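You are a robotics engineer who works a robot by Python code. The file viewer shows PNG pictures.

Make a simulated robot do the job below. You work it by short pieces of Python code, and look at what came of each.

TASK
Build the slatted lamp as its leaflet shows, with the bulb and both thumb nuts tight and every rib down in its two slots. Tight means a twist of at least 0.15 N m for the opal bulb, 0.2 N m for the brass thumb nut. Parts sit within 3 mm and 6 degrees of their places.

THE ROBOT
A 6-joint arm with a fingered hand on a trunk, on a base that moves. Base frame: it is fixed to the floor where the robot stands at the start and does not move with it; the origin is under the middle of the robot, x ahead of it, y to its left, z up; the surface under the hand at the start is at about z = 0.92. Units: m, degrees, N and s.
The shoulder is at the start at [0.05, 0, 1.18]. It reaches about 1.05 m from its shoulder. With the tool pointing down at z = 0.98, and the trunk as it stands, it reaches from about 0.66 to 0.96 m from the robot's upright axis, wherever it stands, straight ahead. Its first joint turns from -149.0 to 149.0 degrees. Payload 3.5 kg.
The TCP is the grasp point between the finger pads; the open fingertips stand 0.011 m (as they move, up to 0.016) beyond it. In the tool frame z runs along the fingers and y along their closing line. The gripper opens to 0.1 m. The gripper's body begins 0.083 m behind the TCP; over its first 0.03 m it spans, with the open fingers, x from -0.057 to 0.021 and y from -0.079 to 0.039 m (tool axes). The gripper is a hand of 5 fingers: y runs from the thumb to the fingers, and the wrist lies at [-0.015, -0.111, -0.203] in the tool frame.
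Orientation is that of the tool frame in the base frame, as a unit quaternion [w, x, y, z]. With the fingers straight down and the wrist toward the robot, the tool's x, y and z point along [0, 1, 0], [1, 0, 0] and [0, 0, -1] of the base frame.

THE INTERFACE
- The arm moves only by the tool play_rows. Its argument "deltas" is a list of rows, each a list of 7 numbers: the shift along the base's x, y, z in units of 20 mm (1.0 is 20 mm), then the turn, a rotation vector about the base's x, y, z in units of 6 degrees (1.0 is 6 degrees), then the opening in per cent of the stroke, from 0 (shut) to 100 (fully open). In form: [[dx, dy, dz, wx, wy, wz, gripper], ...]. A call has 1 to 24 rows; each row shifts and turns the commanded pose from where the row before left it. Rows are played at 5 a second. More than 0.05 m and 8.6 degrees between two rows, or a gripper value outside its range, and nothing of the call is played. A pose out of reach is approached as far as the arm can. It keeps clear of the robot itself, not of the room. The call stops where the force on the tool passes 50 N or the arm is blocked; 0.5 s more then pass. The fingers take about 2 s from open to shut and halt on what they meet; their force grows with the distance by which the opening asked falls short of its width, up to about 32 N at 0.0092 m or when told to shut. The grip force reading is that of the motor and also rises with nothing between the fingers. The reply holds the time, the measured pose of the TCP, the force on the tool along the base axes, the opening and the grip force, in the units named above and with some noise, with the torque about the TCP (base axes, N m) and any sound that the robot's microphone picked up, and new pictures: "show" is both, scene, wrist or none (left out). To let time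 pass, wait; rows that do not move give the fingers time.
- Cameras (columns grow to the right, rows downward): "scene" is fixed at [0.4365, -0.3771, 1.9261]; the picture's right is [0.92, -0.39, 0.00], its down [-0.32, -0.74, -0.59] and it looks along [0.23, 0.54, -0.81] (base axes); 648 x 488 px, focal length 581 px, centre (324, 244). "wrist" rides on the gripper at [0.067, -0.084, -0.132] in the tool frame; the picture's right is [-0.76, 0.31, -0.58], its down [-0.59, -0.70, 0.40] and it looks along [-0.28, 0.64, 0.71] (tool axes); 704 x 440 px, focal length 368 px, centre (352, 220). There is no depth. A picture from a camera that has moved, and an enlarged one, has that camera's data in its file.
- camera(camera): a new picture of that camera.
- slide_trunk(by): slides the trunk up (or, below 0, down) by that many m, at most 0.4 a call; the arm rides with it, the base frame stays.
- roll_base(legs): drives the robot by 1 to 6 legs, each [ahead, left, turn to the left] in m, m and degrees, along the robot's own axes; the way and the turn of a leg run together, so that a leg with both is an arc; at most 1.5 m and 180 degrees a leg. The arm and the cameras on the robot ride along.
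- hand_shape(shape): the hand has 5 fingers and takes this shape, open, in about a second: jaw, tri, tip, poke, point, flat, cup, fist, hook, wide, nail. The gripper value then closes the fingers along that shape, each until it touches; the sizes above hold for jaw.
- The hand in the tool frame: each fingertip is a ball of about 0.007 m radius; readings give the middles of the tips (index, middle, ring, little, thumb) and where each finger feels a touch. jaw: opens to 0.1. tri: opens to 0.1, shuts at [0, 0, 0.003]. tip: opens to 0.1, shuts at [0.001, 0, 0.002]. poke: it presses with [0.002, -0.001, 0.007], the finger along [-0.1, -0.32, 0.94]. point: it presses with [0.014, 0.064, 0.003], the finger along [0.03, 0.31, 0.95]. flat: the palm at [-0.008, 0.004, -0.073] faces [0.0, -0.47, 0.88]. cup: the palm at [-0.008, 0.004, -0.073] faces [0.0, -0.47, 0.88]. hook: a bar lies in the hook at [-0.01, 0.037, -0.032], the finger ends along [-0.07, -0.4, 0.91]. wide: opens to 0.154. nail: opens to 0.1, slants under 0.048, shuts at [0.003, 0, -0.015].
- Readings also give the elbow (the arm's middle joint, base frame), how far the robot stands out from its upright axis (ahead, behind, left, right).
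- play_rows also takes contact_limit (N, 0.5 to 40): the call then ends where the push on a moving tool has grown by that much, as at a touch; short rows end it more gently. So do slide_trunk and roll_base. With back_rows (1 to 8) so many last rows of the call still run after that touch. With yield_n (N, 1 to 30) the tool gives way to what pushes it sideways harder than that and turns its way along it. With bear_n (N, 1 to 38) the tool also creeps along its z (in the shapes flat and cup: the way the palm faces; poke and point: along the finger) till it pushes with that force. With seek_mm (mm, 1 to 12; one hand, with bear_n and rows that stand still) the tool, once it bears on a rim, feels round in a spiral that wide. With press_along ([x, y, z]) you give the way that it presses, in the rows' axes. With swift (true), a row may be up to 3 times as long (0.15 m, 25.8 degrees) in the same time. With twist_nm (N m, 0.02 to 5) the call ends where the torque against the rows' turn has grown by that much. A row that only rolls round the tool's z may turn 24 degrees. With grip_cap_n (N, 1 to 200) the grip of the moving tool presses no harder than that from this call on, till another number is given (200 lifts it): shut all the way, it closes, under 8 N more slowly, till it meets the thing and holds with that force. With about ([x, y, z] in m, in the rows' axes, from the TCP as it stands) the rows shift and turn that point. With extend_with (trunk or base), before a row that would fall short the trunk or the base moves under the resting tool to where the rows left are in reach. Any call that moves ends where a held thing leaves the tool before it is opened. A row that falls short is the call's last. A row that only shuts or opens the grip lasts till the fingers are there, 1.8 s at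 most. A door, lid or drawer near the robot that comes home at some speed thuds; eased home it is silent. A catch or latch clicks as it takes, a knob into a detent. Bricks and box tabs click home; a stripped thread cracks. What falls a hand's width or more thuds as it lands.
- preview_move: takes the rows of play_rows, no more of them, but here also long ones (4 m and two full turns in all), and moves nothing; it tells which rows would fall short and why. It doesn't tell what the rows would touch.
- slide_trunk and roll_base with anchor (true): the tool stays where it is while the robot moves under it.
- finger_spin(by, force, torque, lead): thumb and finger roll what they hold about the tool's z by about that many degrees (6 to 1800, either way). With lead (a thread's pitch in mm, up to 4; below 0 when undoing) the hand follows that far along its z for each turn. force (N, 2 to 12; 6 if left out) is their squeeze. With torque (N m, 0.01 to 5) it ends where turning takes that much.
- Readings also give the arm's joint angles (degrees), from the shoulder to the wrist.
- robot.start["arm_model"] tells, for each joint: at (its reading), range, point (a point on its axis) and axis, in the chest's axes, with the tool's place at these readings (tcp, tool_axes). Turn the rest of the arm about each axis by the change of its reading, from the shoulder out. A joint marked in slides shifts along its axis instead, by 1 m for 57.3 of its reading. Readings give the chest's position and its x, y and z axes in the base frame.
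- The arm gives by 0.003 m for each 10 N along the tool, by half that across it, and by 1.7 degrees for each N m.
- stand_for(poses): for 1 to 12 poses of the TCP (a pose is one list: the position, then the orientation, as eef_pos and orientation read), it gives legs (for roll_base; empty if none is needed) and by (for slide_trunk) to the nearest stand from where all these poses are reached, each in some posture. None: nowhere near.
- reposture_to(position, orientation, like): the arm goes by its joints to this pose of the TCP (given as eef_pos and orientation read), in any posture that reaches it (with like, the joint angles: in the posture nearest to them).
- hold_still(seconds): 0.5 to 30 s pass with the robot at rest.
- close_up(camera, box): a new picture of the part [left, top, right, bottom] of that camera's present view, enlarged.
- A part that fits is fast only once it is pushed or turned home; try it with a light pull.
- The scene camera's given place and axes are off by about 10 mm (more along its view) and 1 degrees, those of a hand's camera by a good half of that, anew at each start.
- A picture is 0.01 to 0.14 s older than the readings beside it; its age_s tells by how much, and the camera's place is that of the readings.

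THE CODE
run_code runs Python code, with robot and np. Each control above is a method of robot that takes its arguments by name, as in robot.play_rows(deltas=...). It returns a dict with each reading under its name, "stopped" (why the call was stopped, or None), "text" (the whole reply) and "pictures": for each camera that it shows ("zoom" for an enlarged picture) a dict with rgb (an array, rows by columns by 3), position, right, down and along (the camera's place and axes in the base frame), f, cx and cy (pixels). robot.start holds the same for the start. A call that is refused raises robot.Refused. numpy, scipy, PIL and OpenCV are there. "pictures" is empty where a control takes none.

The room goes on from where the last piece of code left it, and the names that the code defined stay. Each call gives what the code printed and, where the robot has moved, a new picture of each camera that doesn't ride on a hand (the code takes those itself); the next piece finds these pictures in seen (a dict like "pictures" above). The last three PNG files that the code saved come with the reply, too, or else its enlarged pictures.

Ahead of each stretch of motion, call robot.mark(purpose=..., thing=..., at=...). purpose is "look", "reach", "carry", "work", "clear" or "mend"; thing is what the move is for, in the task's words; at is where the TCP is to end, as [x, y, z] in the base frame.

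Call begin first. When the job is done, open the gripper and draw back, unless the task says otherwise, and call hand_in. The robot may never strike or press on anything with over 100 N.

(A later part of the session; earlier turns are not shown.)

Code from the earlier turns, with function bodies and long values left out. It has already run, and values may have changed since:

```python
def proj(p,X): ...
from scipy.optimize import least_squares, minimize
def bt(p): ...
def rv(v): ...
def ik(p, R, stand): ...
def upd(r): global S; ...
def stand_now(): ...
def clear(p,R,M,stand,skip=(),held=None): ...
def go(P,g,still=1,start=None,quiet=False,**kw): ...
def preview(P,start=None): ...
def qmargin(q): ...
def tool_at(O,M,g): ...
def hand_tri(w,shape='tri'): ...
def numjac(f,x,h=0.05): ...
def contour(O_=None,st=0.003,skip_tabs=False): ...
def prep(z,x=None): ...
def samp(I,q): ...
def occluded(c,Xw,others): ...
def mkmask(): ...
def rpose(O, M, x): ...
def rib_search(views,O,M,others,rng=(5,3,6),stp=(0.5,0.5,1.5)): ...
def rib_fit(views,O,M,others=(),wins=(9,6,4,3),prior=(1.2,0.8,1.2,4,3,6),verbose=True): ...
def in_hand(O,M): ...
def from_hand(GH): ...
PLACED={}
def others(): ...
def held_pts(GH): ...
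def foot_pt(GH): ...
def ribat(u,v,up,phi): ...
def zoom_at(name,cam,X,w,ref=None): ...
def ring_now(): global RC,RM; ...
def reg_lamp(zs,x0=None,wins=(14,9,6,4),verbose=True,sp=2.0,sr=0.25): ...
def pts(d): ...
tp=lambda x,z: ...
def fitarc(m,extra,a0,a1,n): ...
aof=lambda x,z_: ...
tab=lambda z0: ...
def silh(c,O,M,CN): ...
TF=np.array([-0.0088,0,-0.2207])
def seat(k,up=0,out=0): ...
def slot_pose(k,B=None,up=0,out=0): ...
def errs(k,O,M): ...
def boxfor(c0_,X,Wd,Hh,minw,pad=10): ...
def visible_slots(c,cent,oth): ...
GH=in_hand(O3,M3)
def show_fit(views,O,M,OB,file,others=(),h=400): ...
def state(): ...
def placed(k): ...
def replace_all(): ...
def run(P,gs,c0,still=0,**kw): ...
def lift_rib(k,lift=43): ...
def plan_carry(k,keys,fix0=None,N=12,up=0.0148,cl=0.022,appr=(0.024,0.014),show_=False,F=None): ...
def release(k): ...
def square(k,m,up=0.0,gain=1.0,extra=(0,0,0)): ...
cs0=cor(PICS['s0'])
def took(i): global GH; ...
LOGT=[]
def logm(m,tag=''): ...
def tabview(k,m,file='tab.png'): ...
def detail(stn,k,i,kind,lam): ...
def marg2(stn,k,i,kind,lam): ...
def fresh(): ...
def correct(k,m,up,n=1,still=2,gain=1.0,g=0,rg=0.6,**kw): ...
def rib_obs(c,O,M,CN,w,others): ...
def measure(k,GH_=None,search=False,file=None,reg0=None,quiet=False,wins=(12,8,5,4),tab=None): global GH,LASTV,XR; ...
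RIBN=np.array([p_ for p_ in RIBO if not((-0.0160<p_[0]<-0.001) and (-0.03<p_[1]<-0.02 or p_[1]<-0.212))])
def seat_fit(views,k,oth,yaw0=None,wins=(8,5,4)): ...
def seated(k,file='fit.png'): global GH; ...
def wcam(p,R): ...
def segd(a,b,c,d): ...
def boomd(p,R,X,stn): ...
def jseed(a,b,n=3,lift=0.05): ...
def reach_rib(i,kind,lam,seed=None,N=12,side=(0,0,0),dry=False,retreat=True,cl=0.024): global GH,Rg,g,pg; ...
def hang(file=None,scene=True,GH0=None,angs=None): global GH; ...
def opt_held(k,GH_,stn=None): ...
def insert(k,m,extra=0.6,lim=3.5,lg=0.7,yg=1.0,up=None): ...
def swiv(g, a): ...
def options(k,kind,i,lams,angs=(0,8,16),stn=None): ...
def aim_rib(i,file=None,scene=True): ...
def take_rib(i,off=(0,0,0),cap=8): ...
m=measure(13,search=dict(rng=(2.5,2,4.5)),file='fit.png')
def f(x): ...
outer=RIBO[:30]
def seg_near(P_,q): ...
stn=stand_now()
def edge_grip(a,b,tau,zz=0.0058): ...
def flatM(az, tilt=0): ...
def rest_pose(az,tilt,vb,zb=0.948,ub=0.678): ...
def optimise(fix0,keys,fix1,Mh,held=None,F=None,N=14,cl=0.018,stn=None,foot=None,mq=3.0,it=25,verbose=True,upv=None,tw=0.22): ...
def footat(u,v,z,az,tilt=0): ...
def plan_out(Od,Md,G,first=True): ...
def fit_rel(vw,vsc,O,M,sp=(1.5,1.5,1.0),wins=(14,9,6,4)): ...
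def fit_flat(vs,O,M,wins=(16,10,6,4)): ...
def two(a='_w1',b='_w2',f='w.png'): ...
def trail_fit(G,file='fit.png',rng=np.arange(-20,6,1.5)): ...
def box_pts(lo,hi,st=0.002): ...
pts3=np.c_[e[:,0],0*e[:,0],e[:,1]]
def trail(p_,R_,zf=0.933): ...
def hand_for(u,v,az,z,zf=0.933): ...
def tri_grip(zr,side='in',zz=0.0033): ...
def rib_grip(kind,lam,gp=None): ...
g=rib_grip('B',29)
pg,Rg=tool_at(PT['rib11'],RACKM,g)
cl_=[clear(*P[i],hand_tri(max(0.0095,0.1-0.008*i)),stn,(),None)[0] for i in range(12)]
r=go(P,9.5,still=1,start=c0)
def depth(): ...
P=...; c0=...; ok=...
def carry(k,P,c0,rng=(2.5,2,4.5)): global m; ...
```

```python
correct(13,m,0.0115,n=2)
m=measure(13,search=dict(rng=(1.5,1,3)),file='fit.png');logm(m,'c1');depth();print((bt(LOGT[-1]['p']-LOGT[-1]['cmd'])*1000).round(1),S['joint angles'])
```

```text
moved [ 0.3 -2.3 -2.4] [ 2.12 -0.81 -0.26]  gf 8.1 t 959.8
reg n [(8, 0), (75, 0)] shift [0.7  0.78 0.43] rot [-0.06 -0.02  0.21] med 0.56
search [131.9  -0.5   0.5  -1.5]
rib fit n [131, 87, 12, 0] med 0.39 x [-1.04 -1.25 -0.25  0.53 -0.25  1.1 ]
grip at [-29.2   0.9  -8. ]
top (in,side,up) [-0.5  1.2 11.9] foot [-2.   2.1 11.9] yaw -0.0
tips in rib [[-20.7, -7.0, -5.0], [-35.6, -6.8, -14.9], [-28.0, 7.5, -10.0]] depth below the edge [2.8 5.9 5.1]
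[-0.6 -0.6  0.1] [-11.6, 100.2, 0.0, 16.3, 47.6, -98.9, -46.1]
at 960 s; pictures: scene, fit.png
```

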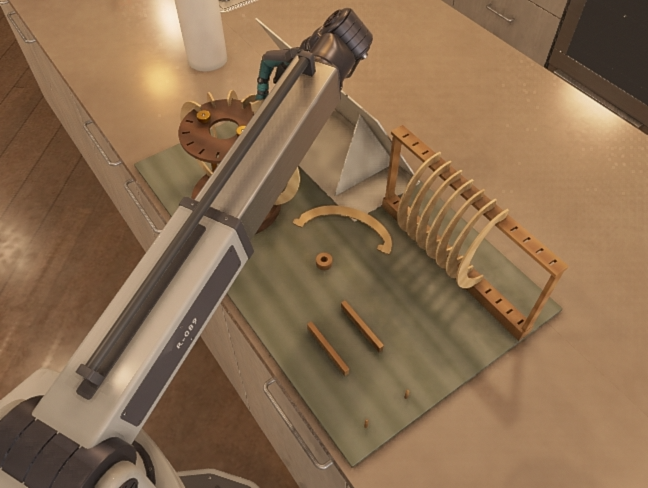

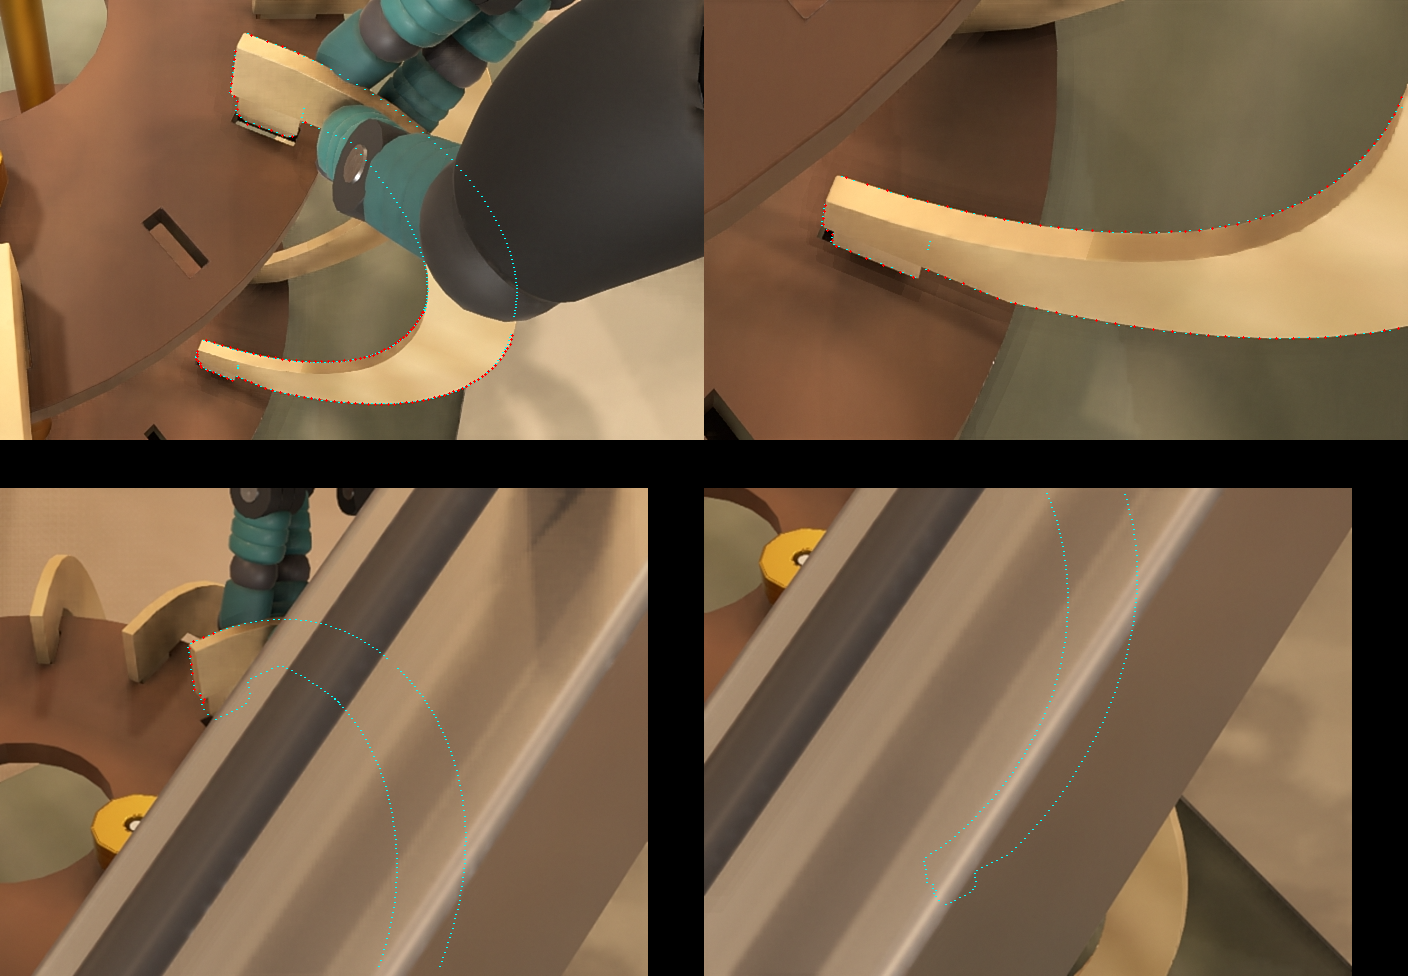

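```python
correct(13,m,0.0110,gain=0.85)
m=measure(13,wins=(8,5,4),file='fit.png');logm(m,'c2');print((bt(LOGT[-1]['p']-LOGT[-1]['cmd'])*1000).round(1));tabview(13,m)
```

```text
moved [-0.7  0.6 -0.9] [0.23 0.38 0.01]  gf 8.0 t 960.5
reg n [(8, 0), (83, 0)] shift [0.78 0.26 0.54] rot [-0.09  0.07  0.25] med 0.55
rib fit n [129, 100, 17, 0] med 0.39 x [ 1.49  0.43 -1.08  0.06  0.06  0.03]
grip at [-30.7   0.5  -6.9]
top (in,side,up) [ 0.2  0.5 11.5] foot [ 0.3  0.8 11.5] yaw 0.0
[1.3 0.4 1.4]
at 961 s; pictures: scene, fit.png, tab.png
```

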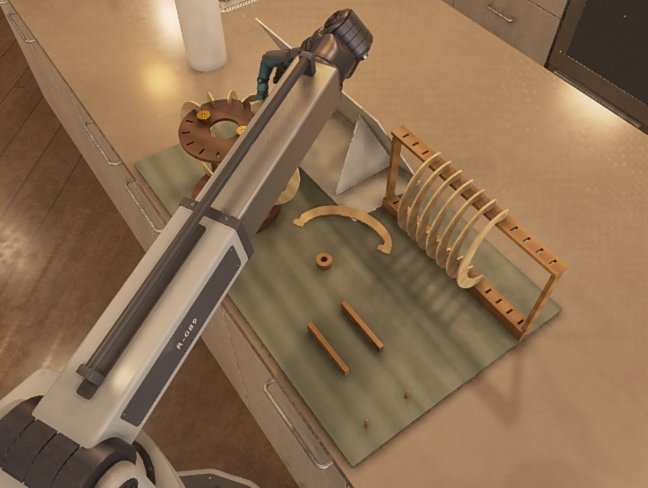

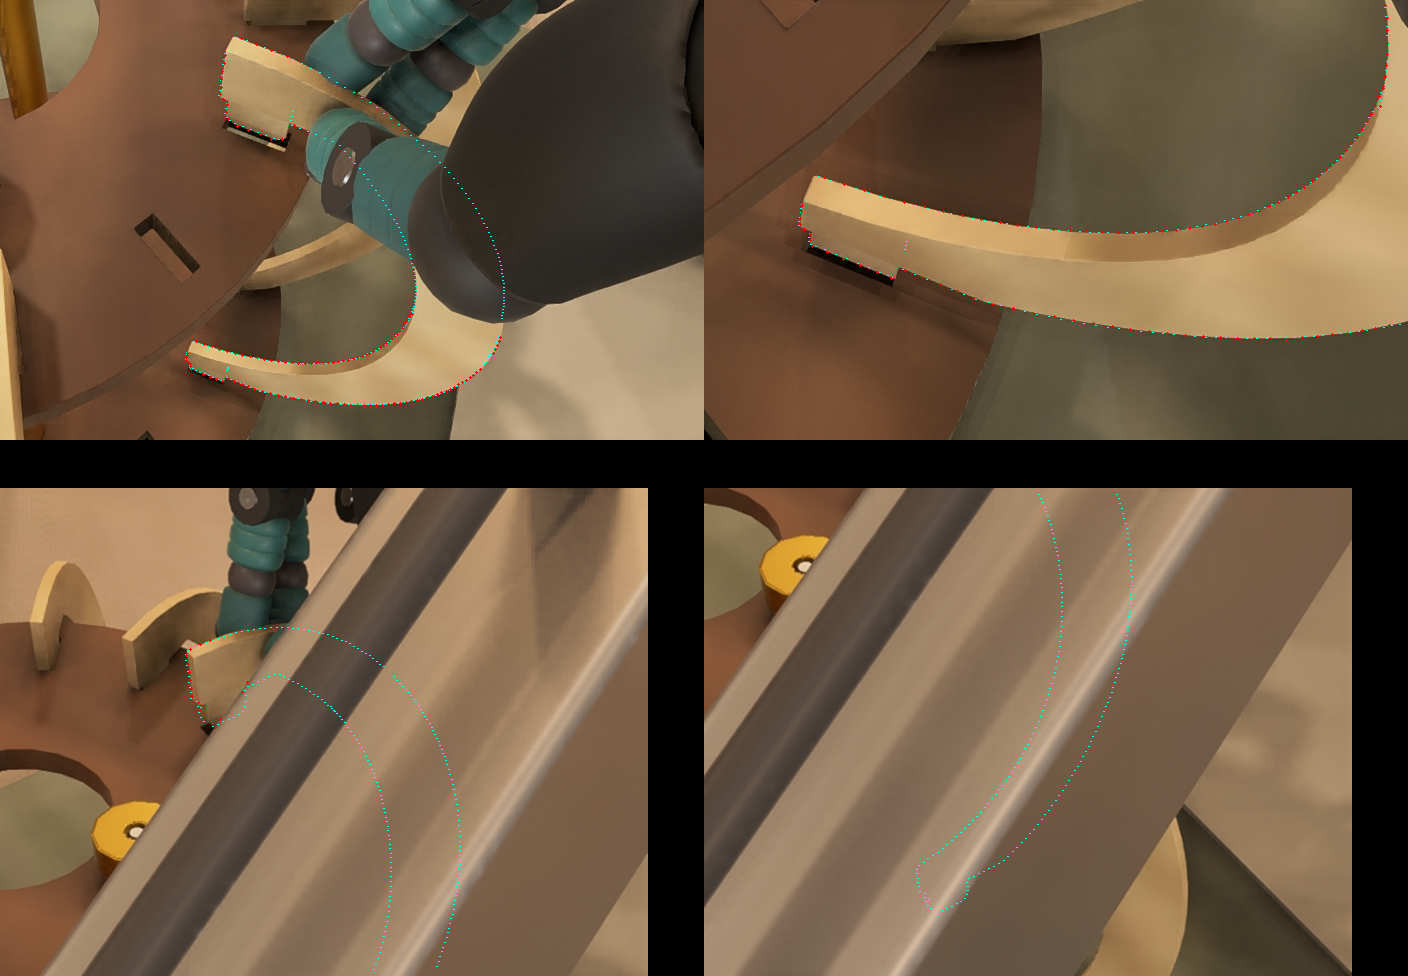

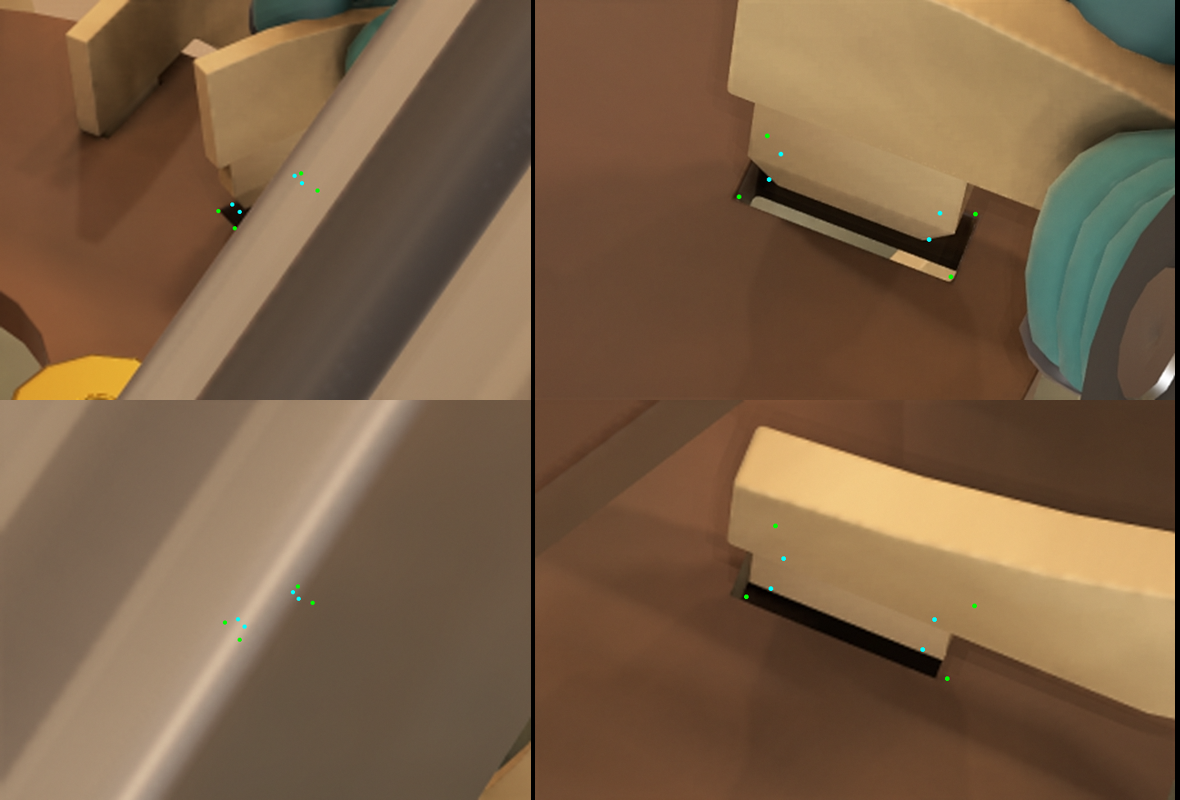

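```python
r=insert(13,m,extra=1.0)
gh=GH;x=seated(13)
```

```text
insert 11.0 went 11.8 full way F [-0.7 -0.4  0.2] gf 7.6 t 962.3 []
seat k=13: yaw 0.5 up 4.4 in 0.5 side 1.6 inliers 175/221
tips in rib frame [[-24.2, -8.2, -9.6], [-38.8, -7.5, -17.9], [-31.4, 6.3, -14.6]]
at 962 s; pictures: scene, fit.png
```

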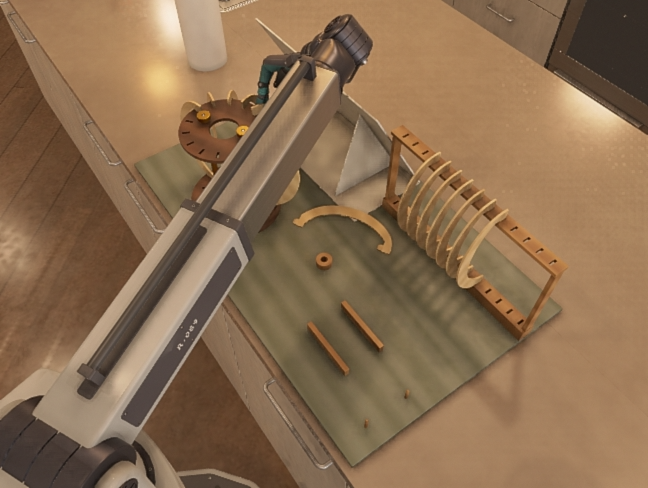

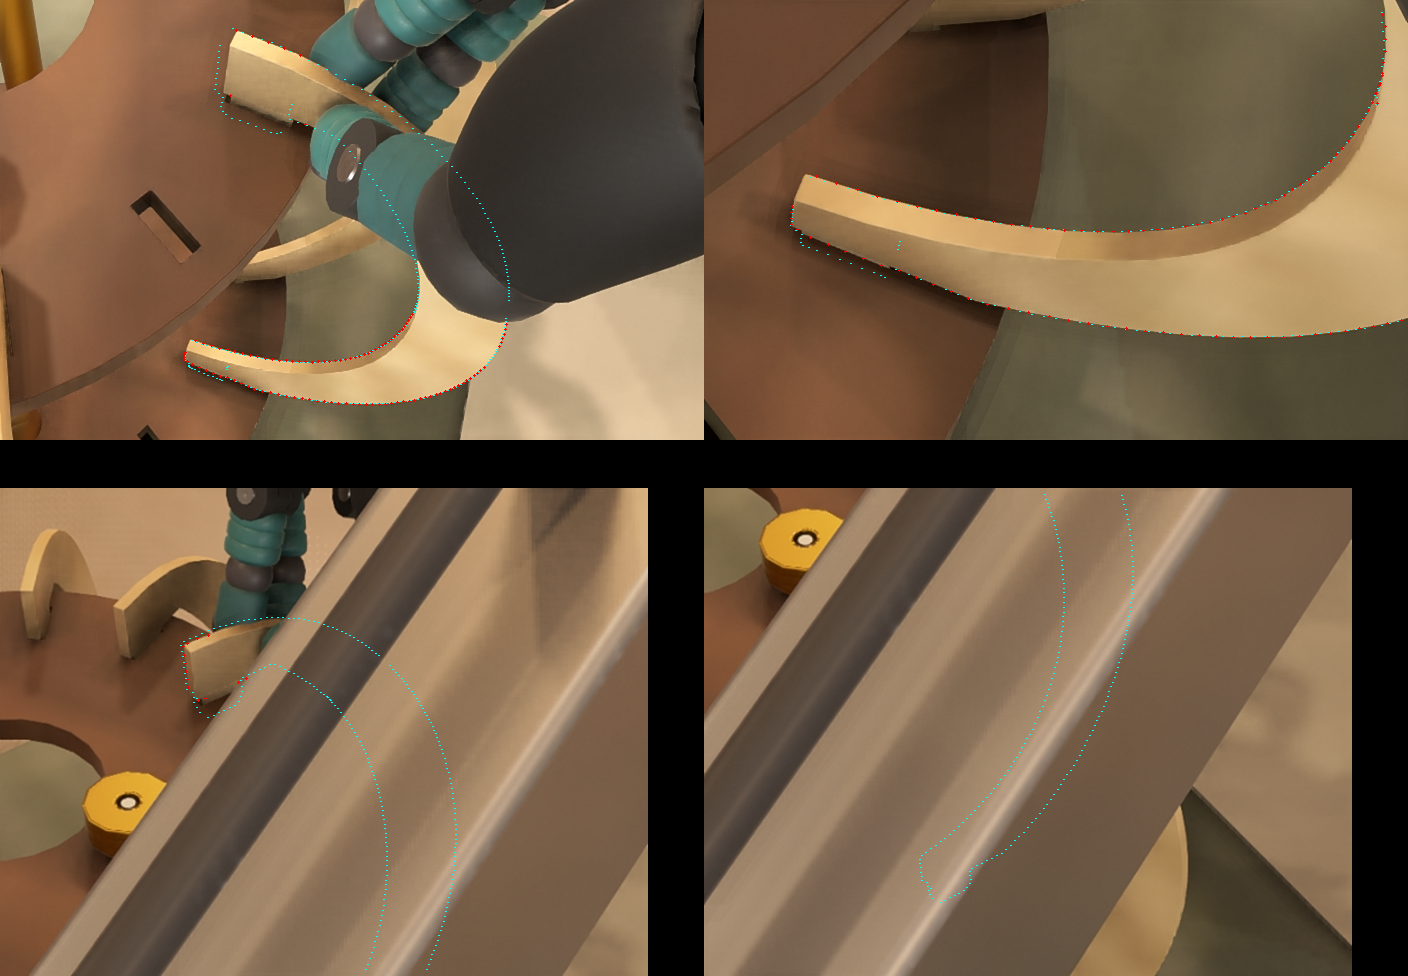

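```python
release(13)
def seat_fit(views,k,oth,yaw0=None,wins=(8,5,4)):
    Os,Ms=seat(k);CN=contour(RIBN);ax=np.array([-0.0088,0,-0.0182])
    def pose_(x):
        M2=Ms@rv([x[4],x[5],x[0]]);return Os+Ms@(ax+np.array([x[2],x[3],x[1]])/1000)-M2@ax,M2
    best=None
    for y0 in ((-2.5,0,2.5) if yaw0 is None else (yaw0,)):
        x=np.array([y0,0.3,0,0.,0,0])
        for w in wins:
            OB=[rib_obs(c,*pose_(x),CN,w,oth) for c in views]
            def f(x):
                O2,M2=pose_(x);return np.concatenate([((proj(c,O2+X@M2.T)-E)*G).sum(1)/0.8 for c,(X,G,E,_) in zip(views,OB)]+[x/np.array([6,3,0.4,0.4,0.3,0.3])*3])
            s=least_squares(f,x,loss='cauchy',f_scale=1.5);x=s.x
        sc=(abs(s.fun[:-6])<1.2).sum()
        if best is None or sc>best[0]: best=(sc,x,OB,len(s.fun)-6)
    sc,x,OB,n=best;print(f'seat k={k}: yaw {x[0]:.1f} up {x[1]:.1f} in {x[2]:.1f} side {x[3]:.1f} tilt {x[4]:.2f} {x[5]:.2f} inliers {sc}/{n}');return pose_(x)+(OB,x)
x=seated(13);tabview(13,seat(13));placed(13)
```

```text
open [ 14.2  14.3 -14.7]
seat k=13: yaw 1.5 up 0.7 in -0.5 side 0.1 tilt 0.14 -0.42 inliers 201/229
tips in rib frame [[-22.0, -13.0, -7.5], [-36.5, -13.1, -15.6], [-29.9, 15.9, -12.0]]
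at 964 s; pictures: scene, fit.png, tab.png
```

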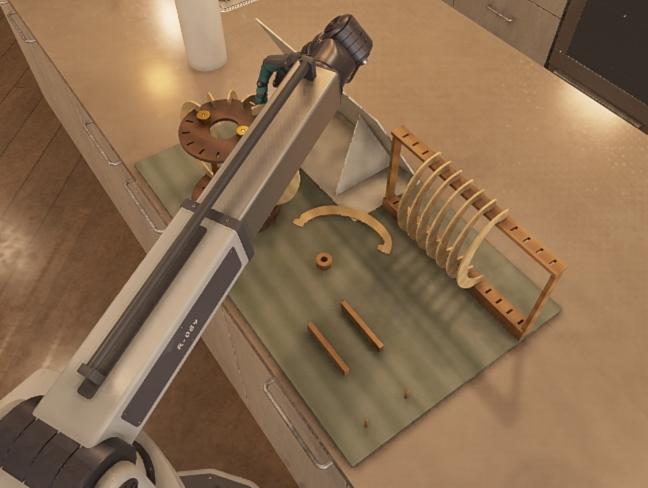

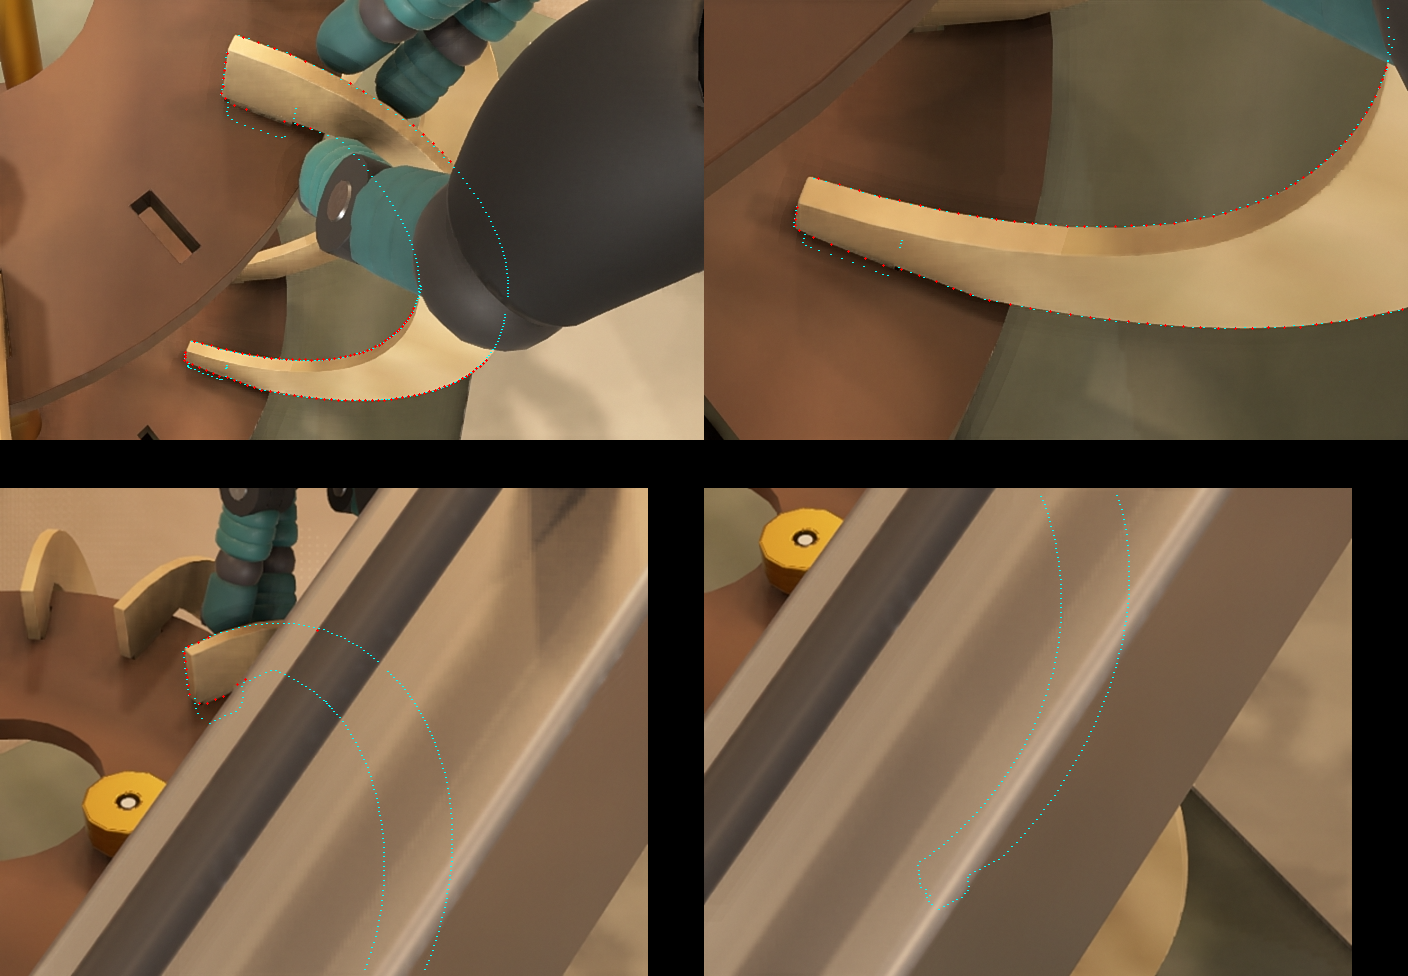

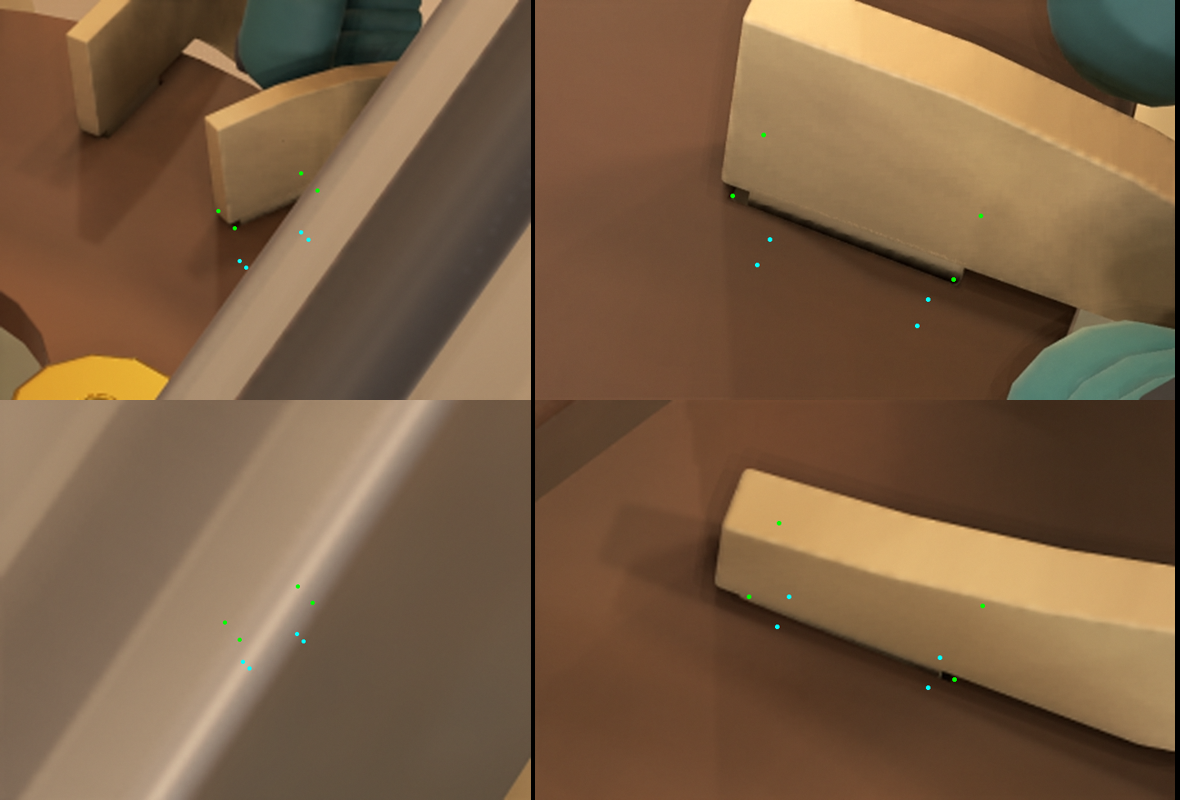

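```python
def options(k,kind,i,lams,angs=(-3,0,4),stn=None):
    stn=stn or stand_now();oth=list(PLACED.values())
    for lam in lams:
        g=rib_grip(kind,lam);out=[]
        for a in angs:
            g2=swiv(g,a);O,M=seat(k,0.012);p,R=tool_at(O,M,g2);c=wcam(p,R);Xf=O+M@TF;uv=proj(c,Xf);low=O+pts3[pts3[:,2]<-0.17]@M.T
            mg=min(qmargin(ik(*tool_at(*seat(k,up,out_),g2),stn)[0]) for up,out_ in ((0,0),(0.024,0.014)));cl=clear(*tool_at(*seat(k),g2),hand_tri(0.014),stn,('ring',),None)
            out.append(f"[{a}: m{mg:5.1f} w{'-' if occluded(c,Xf[None],oth)[0] or uv[1]>432 else 'V'}{(~occluded(c,low,oth)).mean()*100:.0f}% s{boomd(p,R,Xf,stn)[0]*1000:3.0f}{'h' if occluded(cs0,Xf[None],oth)[0] else ''} c{cl[0]*1000:.0f}{cl[1]}]")
        print(k,kind,lam,'pick %.1f'%marg2(stn,k,i,kind,lam)[0],' '.join(out))
options(12,'B',10,(0,5,8,24,26,28,30,32,34,36,38,40))
```

```text
12 B 0 pick 7.8 [-3: m 31.2 w-0% s 84 c4L13] [0: m 31.3 w-0% s 81 c3L13] [4: m 31.4 w-3% s 77 c3L13]
12 B 5 pick 11.5 [-3: m 31.6 w-0% s 73 c4L13] [0: m 31.7 w-0% s 70 c4L13] [4: m 31.9 w-3% s 66 c4L13]
12 B 8 pick 13.8 [-3: m 31.9 w-0% s 66 c5L13] [0: m 32.1 w-3% s 63 c5L13] [4: m 32.3 w-6% s 59 c5L13]
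12 B 24 pick 26.3 [-3: m 30.1 w-31% s 29 c10L13] [0: m 29.3 w-39% s 25 c9L13] [4: m 28.2 wV44% s 22 c9L13]
12 B 26 pick 27.9 [-3: m 29.3 w-36% s 24 c10L13] [0: m 28.6 wV39% s 21 c10L13] [4: m 27.5 wV56% s 18 c10L13]
12 B 28 pick 29.5 [-3: m 28.6 w-47% s 20 c10L13] [0: m 27.9 w-53% s 17 c10L13] [4: m 26.8 wV58% s 14 c10L13]
12 B 30 pick 31.2 [-3: m 27.9 w-58% s 17 c10L13] [0: m 27.2 w-58% s 14 c10L13] [4: m 26.1 w-61% s 11 c10L13]
12 B 32 pick 32.7 [-3: m 27.2 wV64% s 13 c10L13] [0: m 26.5 w-58% s 10 c10L13] [4: m 25.4 w-53% s  7 c10L13]
12 B 34 pick 31.3 [-3: m 26.5 wV83% s 10 c11L13] [0: m 25.8 wV69% s  7 c11L13] [4: m 24.8 wV61% s  3 c11L13]
12 B 36 pick 29.8 [-3: m 25.8 w-86% s  6 c11L13] [0: m 25.2 w-81% s  3 c11L13] [4: m 24.1 wV83% s  2 c11L13]
12 B 38 pick 28.4 [-3: m 25.2 w-75% s  2 c11L13] [0: m 24.5 w-78% s  2 c11L13] [4: m 23.5 w-83% s  6 c11L13]
12 B 40 pick 27.1 [-3: m 24.6 wV81% s  3 c11L13] [0: m 23.9 w-78% s  6 c11L13] [4: m 22.9 w-72% s 10 c11L13]
at 964 s; pictures: none, as the robot has not moved
```

```python
def rib_grip(kind,lam,gp=None):
    gp=np.array([np.interp(lam,[5,20,28,34],[-0.021,-0.029,-0.0298,-0.031]),0,np.interp(lam,[5,20,28,34],[-0.009,-0.0118,-0.0123,-0.013])]) if gp is None else np.array(gp)
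    Rg=np.diag([1,-1,-1.]) if kind=='B' else np.diag([-1,1,-1.]);Rg=rv([0,-lam,0])@Rg;return gp-Rg[:,2]*0.0033,Rg
r=reach_rib(10,'B',34)
d,yw=aim_rib(10,'fit.png')
```

```text
n 23 qmin [-10.  103.2   6.6 -41.5 -99.1 -36.8] qmax [  5.5 111.8  16.2  43.6 -80.6 107.5] dq 8.1 clear (0.0303, 'rib10', 'f12') at 22
cost 12.2 margin 11.1 rows 27 clear [33, 48, 52, 53, 50, 46, 42, 39, 37, 39, 47, 55, 70, 71, 70, 69, 67, 64, 60, 57, 52, 45, 30] zmax 1.226
t 970.3 stop None at [ 0.9251 -0.1129  1.1759] err mm [-0.4 -0.4  0.9] deg [ 0.08 -0.17  0.02] F [ 0.7  0.6 -0.5] w 0.0093 gf 0.2
tips y [ 11.2  11.6 -13.1]
rib seen at [ 0.1 -0.9  1.5] yaw -0.2 inl 181 [95, 134]
at 970 s; pictures: scene, fit.png
```

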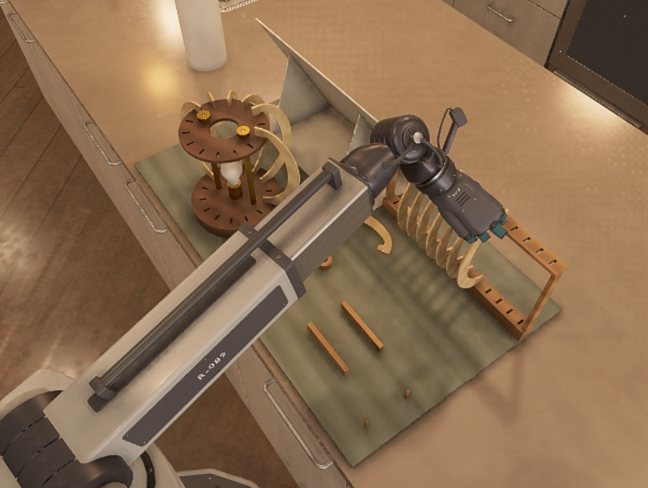

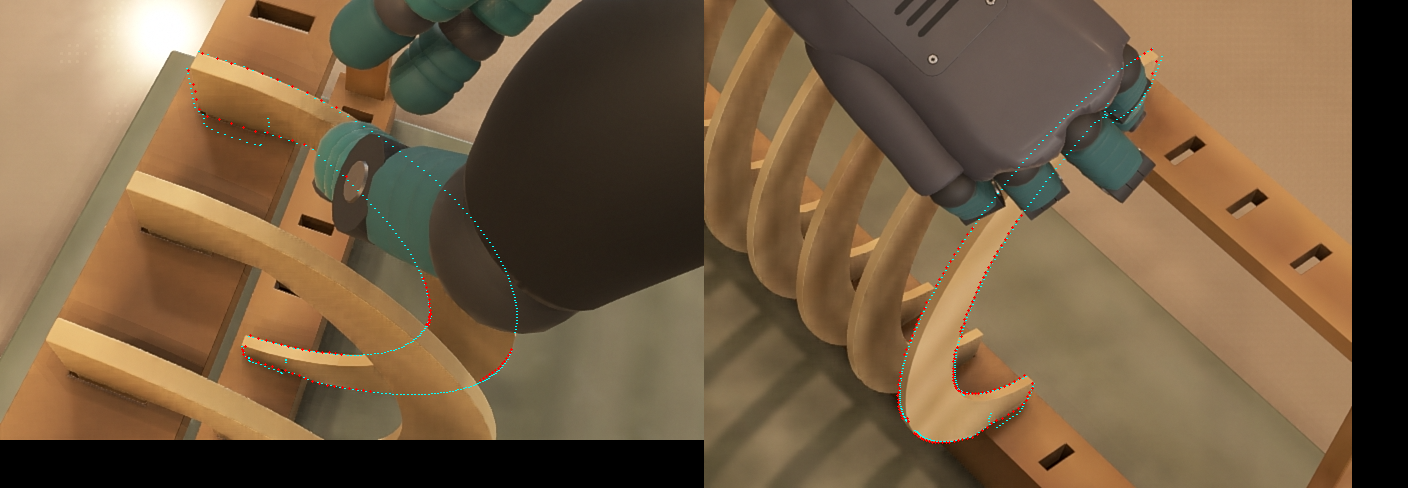

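```python
take_rib(10,off=(0,-0.5,0.3));lift_rib(12);print(np.array(S['fingertips'])[[0,1,4],1]*1000);hang('fit.png',GH0=g);dp=depth();opt_held(12,GH)
P,c0,ok=plan_carry(12,[(0.86,-0.08,0.05,205),(0.825,0.06,0.05,255),(0.82,0.2,0.045,300),(0.80,0.29,0.04,330)],show_=True,N=14,up=0.0158,appr=(0.026,0.018),cl=0.028);print(ok,len(P))
```

```text
near [ 10.6   8.5 -11.5] 0.1 972.7
t 974.0 None at [ 0.9347 -0.1121  1.1614] F [-0.2  0.2  0.6] T [-0.01  0.02 -0.02] w 0.0049 gf 8.1 ['touch: [[0.0093, 0.0023, 0.0014], [-0.0078, 0.0015, 0.0045], -, -, [0.0, -0.0031, 0.0036]]']
[ 7.5  7.  -6.6]
t 976.3 None at [ 0.933  -0.1126  1.2042] F [ 0.  -0.  -0.1] T [0.03 0.   0.  ] w 0.0001 gf 8.3 ['touch: [[0.0092, 0.0021, 0.0019], [-0.0078, 0.002, 0.0049], -, -, [-0.0001, -0.002, 0.0034]]']
[ 7.   7.  -8.4]
rib fit n [90, 144] med 0.3 x [ 0.91  0.34 -0.19 -0.15  0.3  -0.6 ]
tips angle 0.0 best 0.0 hangs [ 0.4 -0.9 -0.6] [105.4   0.5  -1.    0. ] grip at [-33.8  -0.5  -9.9]
tips in rib [[-26.1, -7.4, -7.8], [-38.6, -7.6, -17.2], [-31.7, 7.9, -12.9]] depth below the edge [3.7 6.  5.9]
12 marg [np.float64(27.7), np.float64(25.4)] [ -8.  99.   0.  12.  47. -87. -28.] wrist foot [317. 405.] VIS scene [0.006 0.188] (0.0028, 'ring', 'f02')
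n 27 qmin [ -7.7 100.7   0.7 -42.8 -89.2 -27.2] qmax [  9.4 109.1  12.8  47.2 -61.2 109.3] dq 7.5 clear (0.0047, 'ring', 'held') at 26
cost 12.0 margins [31, 27, 19, 12, 7, 4, 3, 3, 3, 3, 4, 5, 7, 9, 13, 17, 22, 26, 31, 33, 33, 31, 27, 25, 25, 27, 27]
clear [21, 21, 26, 33, 31, 30, 32, 36, 38, 40, 41, 43, 47, 47, 45, 41, 45, 34, 35, 34, 29, 33, 36, 27, 13, 6, 4]
every row is in reach

[ 0.9608 -0.1111  1.2176] phi 180 foot [ 0.9552 -0.1094  0.9955]
[ 0.909  -0.1115  1.2238] phi -178 foot [ 0.9025 -0.1147  1.0018]
[ 0.8749 -0.1028  1.2155] phi -164 foot [ 0.863  -0.1191  0.9942]
[ 0.8633 -0.0693  1.211 ] phi -150 foot [ 0.8462 -0.0834  0.9899]
[ 0.8584 -0.0257  1.21  ] phi -136 foot [ 0.8401 -0.0368  0.9888]
[0.8511 0.0238 1.2105] phi -121 foot [0.8386 0.0141 0.9888]
[0.8434 0.0769 1.2115] phi -107 foot [0.8372 0.0676 0.9896]
[0.8363 0.1297 1.2138] phi -93 foot [0.8341 0.1201 0.9918]
[0.8286 0.1783 1.2175] phi -78 foot [0.8284 0.1682 0.9955]
[0.8187 0.2214 1.2218] phi -64 foot [0.8207 0.2117 0.9999]
[0.8048 0.2602 1.2244] phi -49 foot [0.8094 0.2526 1.0024]
[0.7834 0.2967 1.2207] phi -35 foot [0.7899 0.2924 0.9987]
[0.7536 0.3247 1.1963] phi -25 foot [0.7622 0.3212 0.9743]
[0.7397 0.3309 1.1876] phi -25 foot [0.7483 0.3274 0.9656]
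True 27
at 976 s; pictures: scene, fit.png
```

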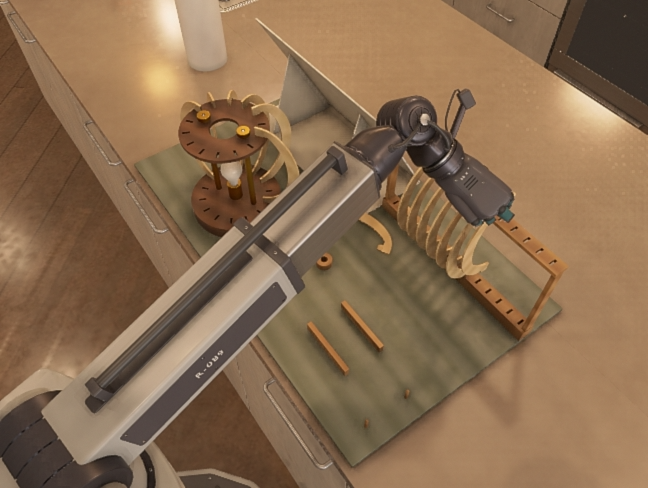

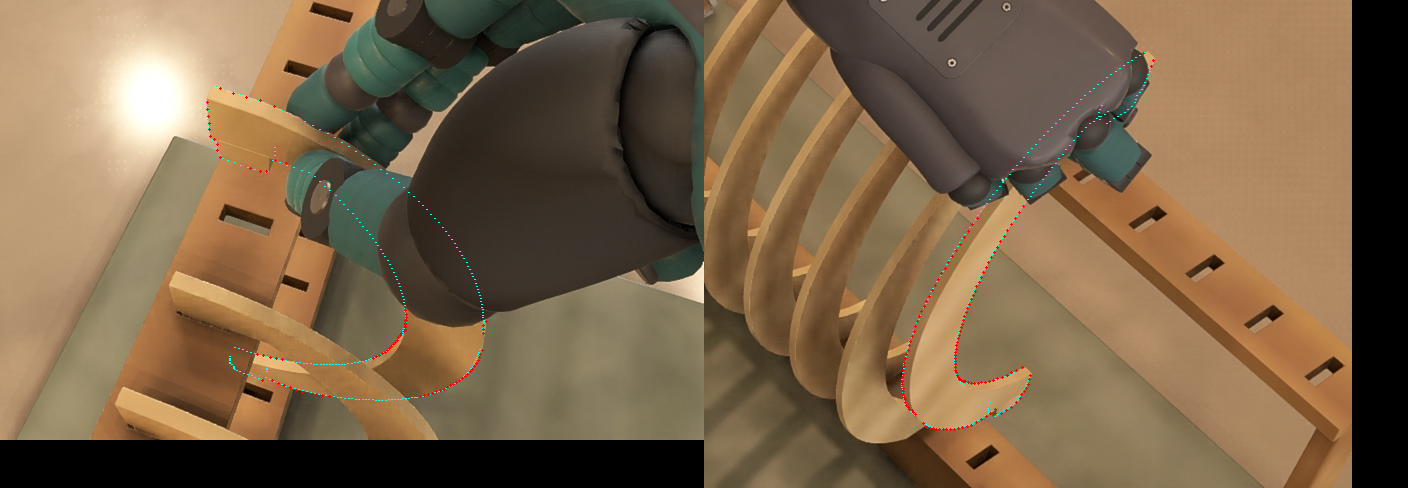

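```python
carry(12,P,c0)
```

```text
t 982.5 stop None at [0.7706 0.3172 1.1769] err mm [ 0.2  0.2 -0.8] deg [ 0.29 -0.17 -0.51] F [ 0.6  0.5 -0.4] w 0.0 gf 8.0
[-7.6, 100.7, 0.0, 12.0, 47.3, -87.6, -26.8] [ 7.   6.  -8.4]
reg n [(10, 0), (79, 0)] shift [ 2.79  1.58 -1.48] rot [0.14 0.43 0.1 ] med 0.76
search [120.4   0.5   0.   -3. ]
rib fit n [124, 77, 23, 0] med 0.48 x [-1.61  2.69  2.24 -0.27 -1.2   0.76]
grip at [-32.3  -3.7 -11.9]
top (in,side,up) [-2.1 -0.7 15.7] foot [ 3.4 -1.  15.8] yaw -2.7
tips in rib [[-24.3, -10.3, -9.9], [-37.4, -10.1, -20.5], [-30.6, 4.7, -15.0]] depth below the edge [6.3 9.4 8.3]
at 983 s; pictures: scene, fit.png
```

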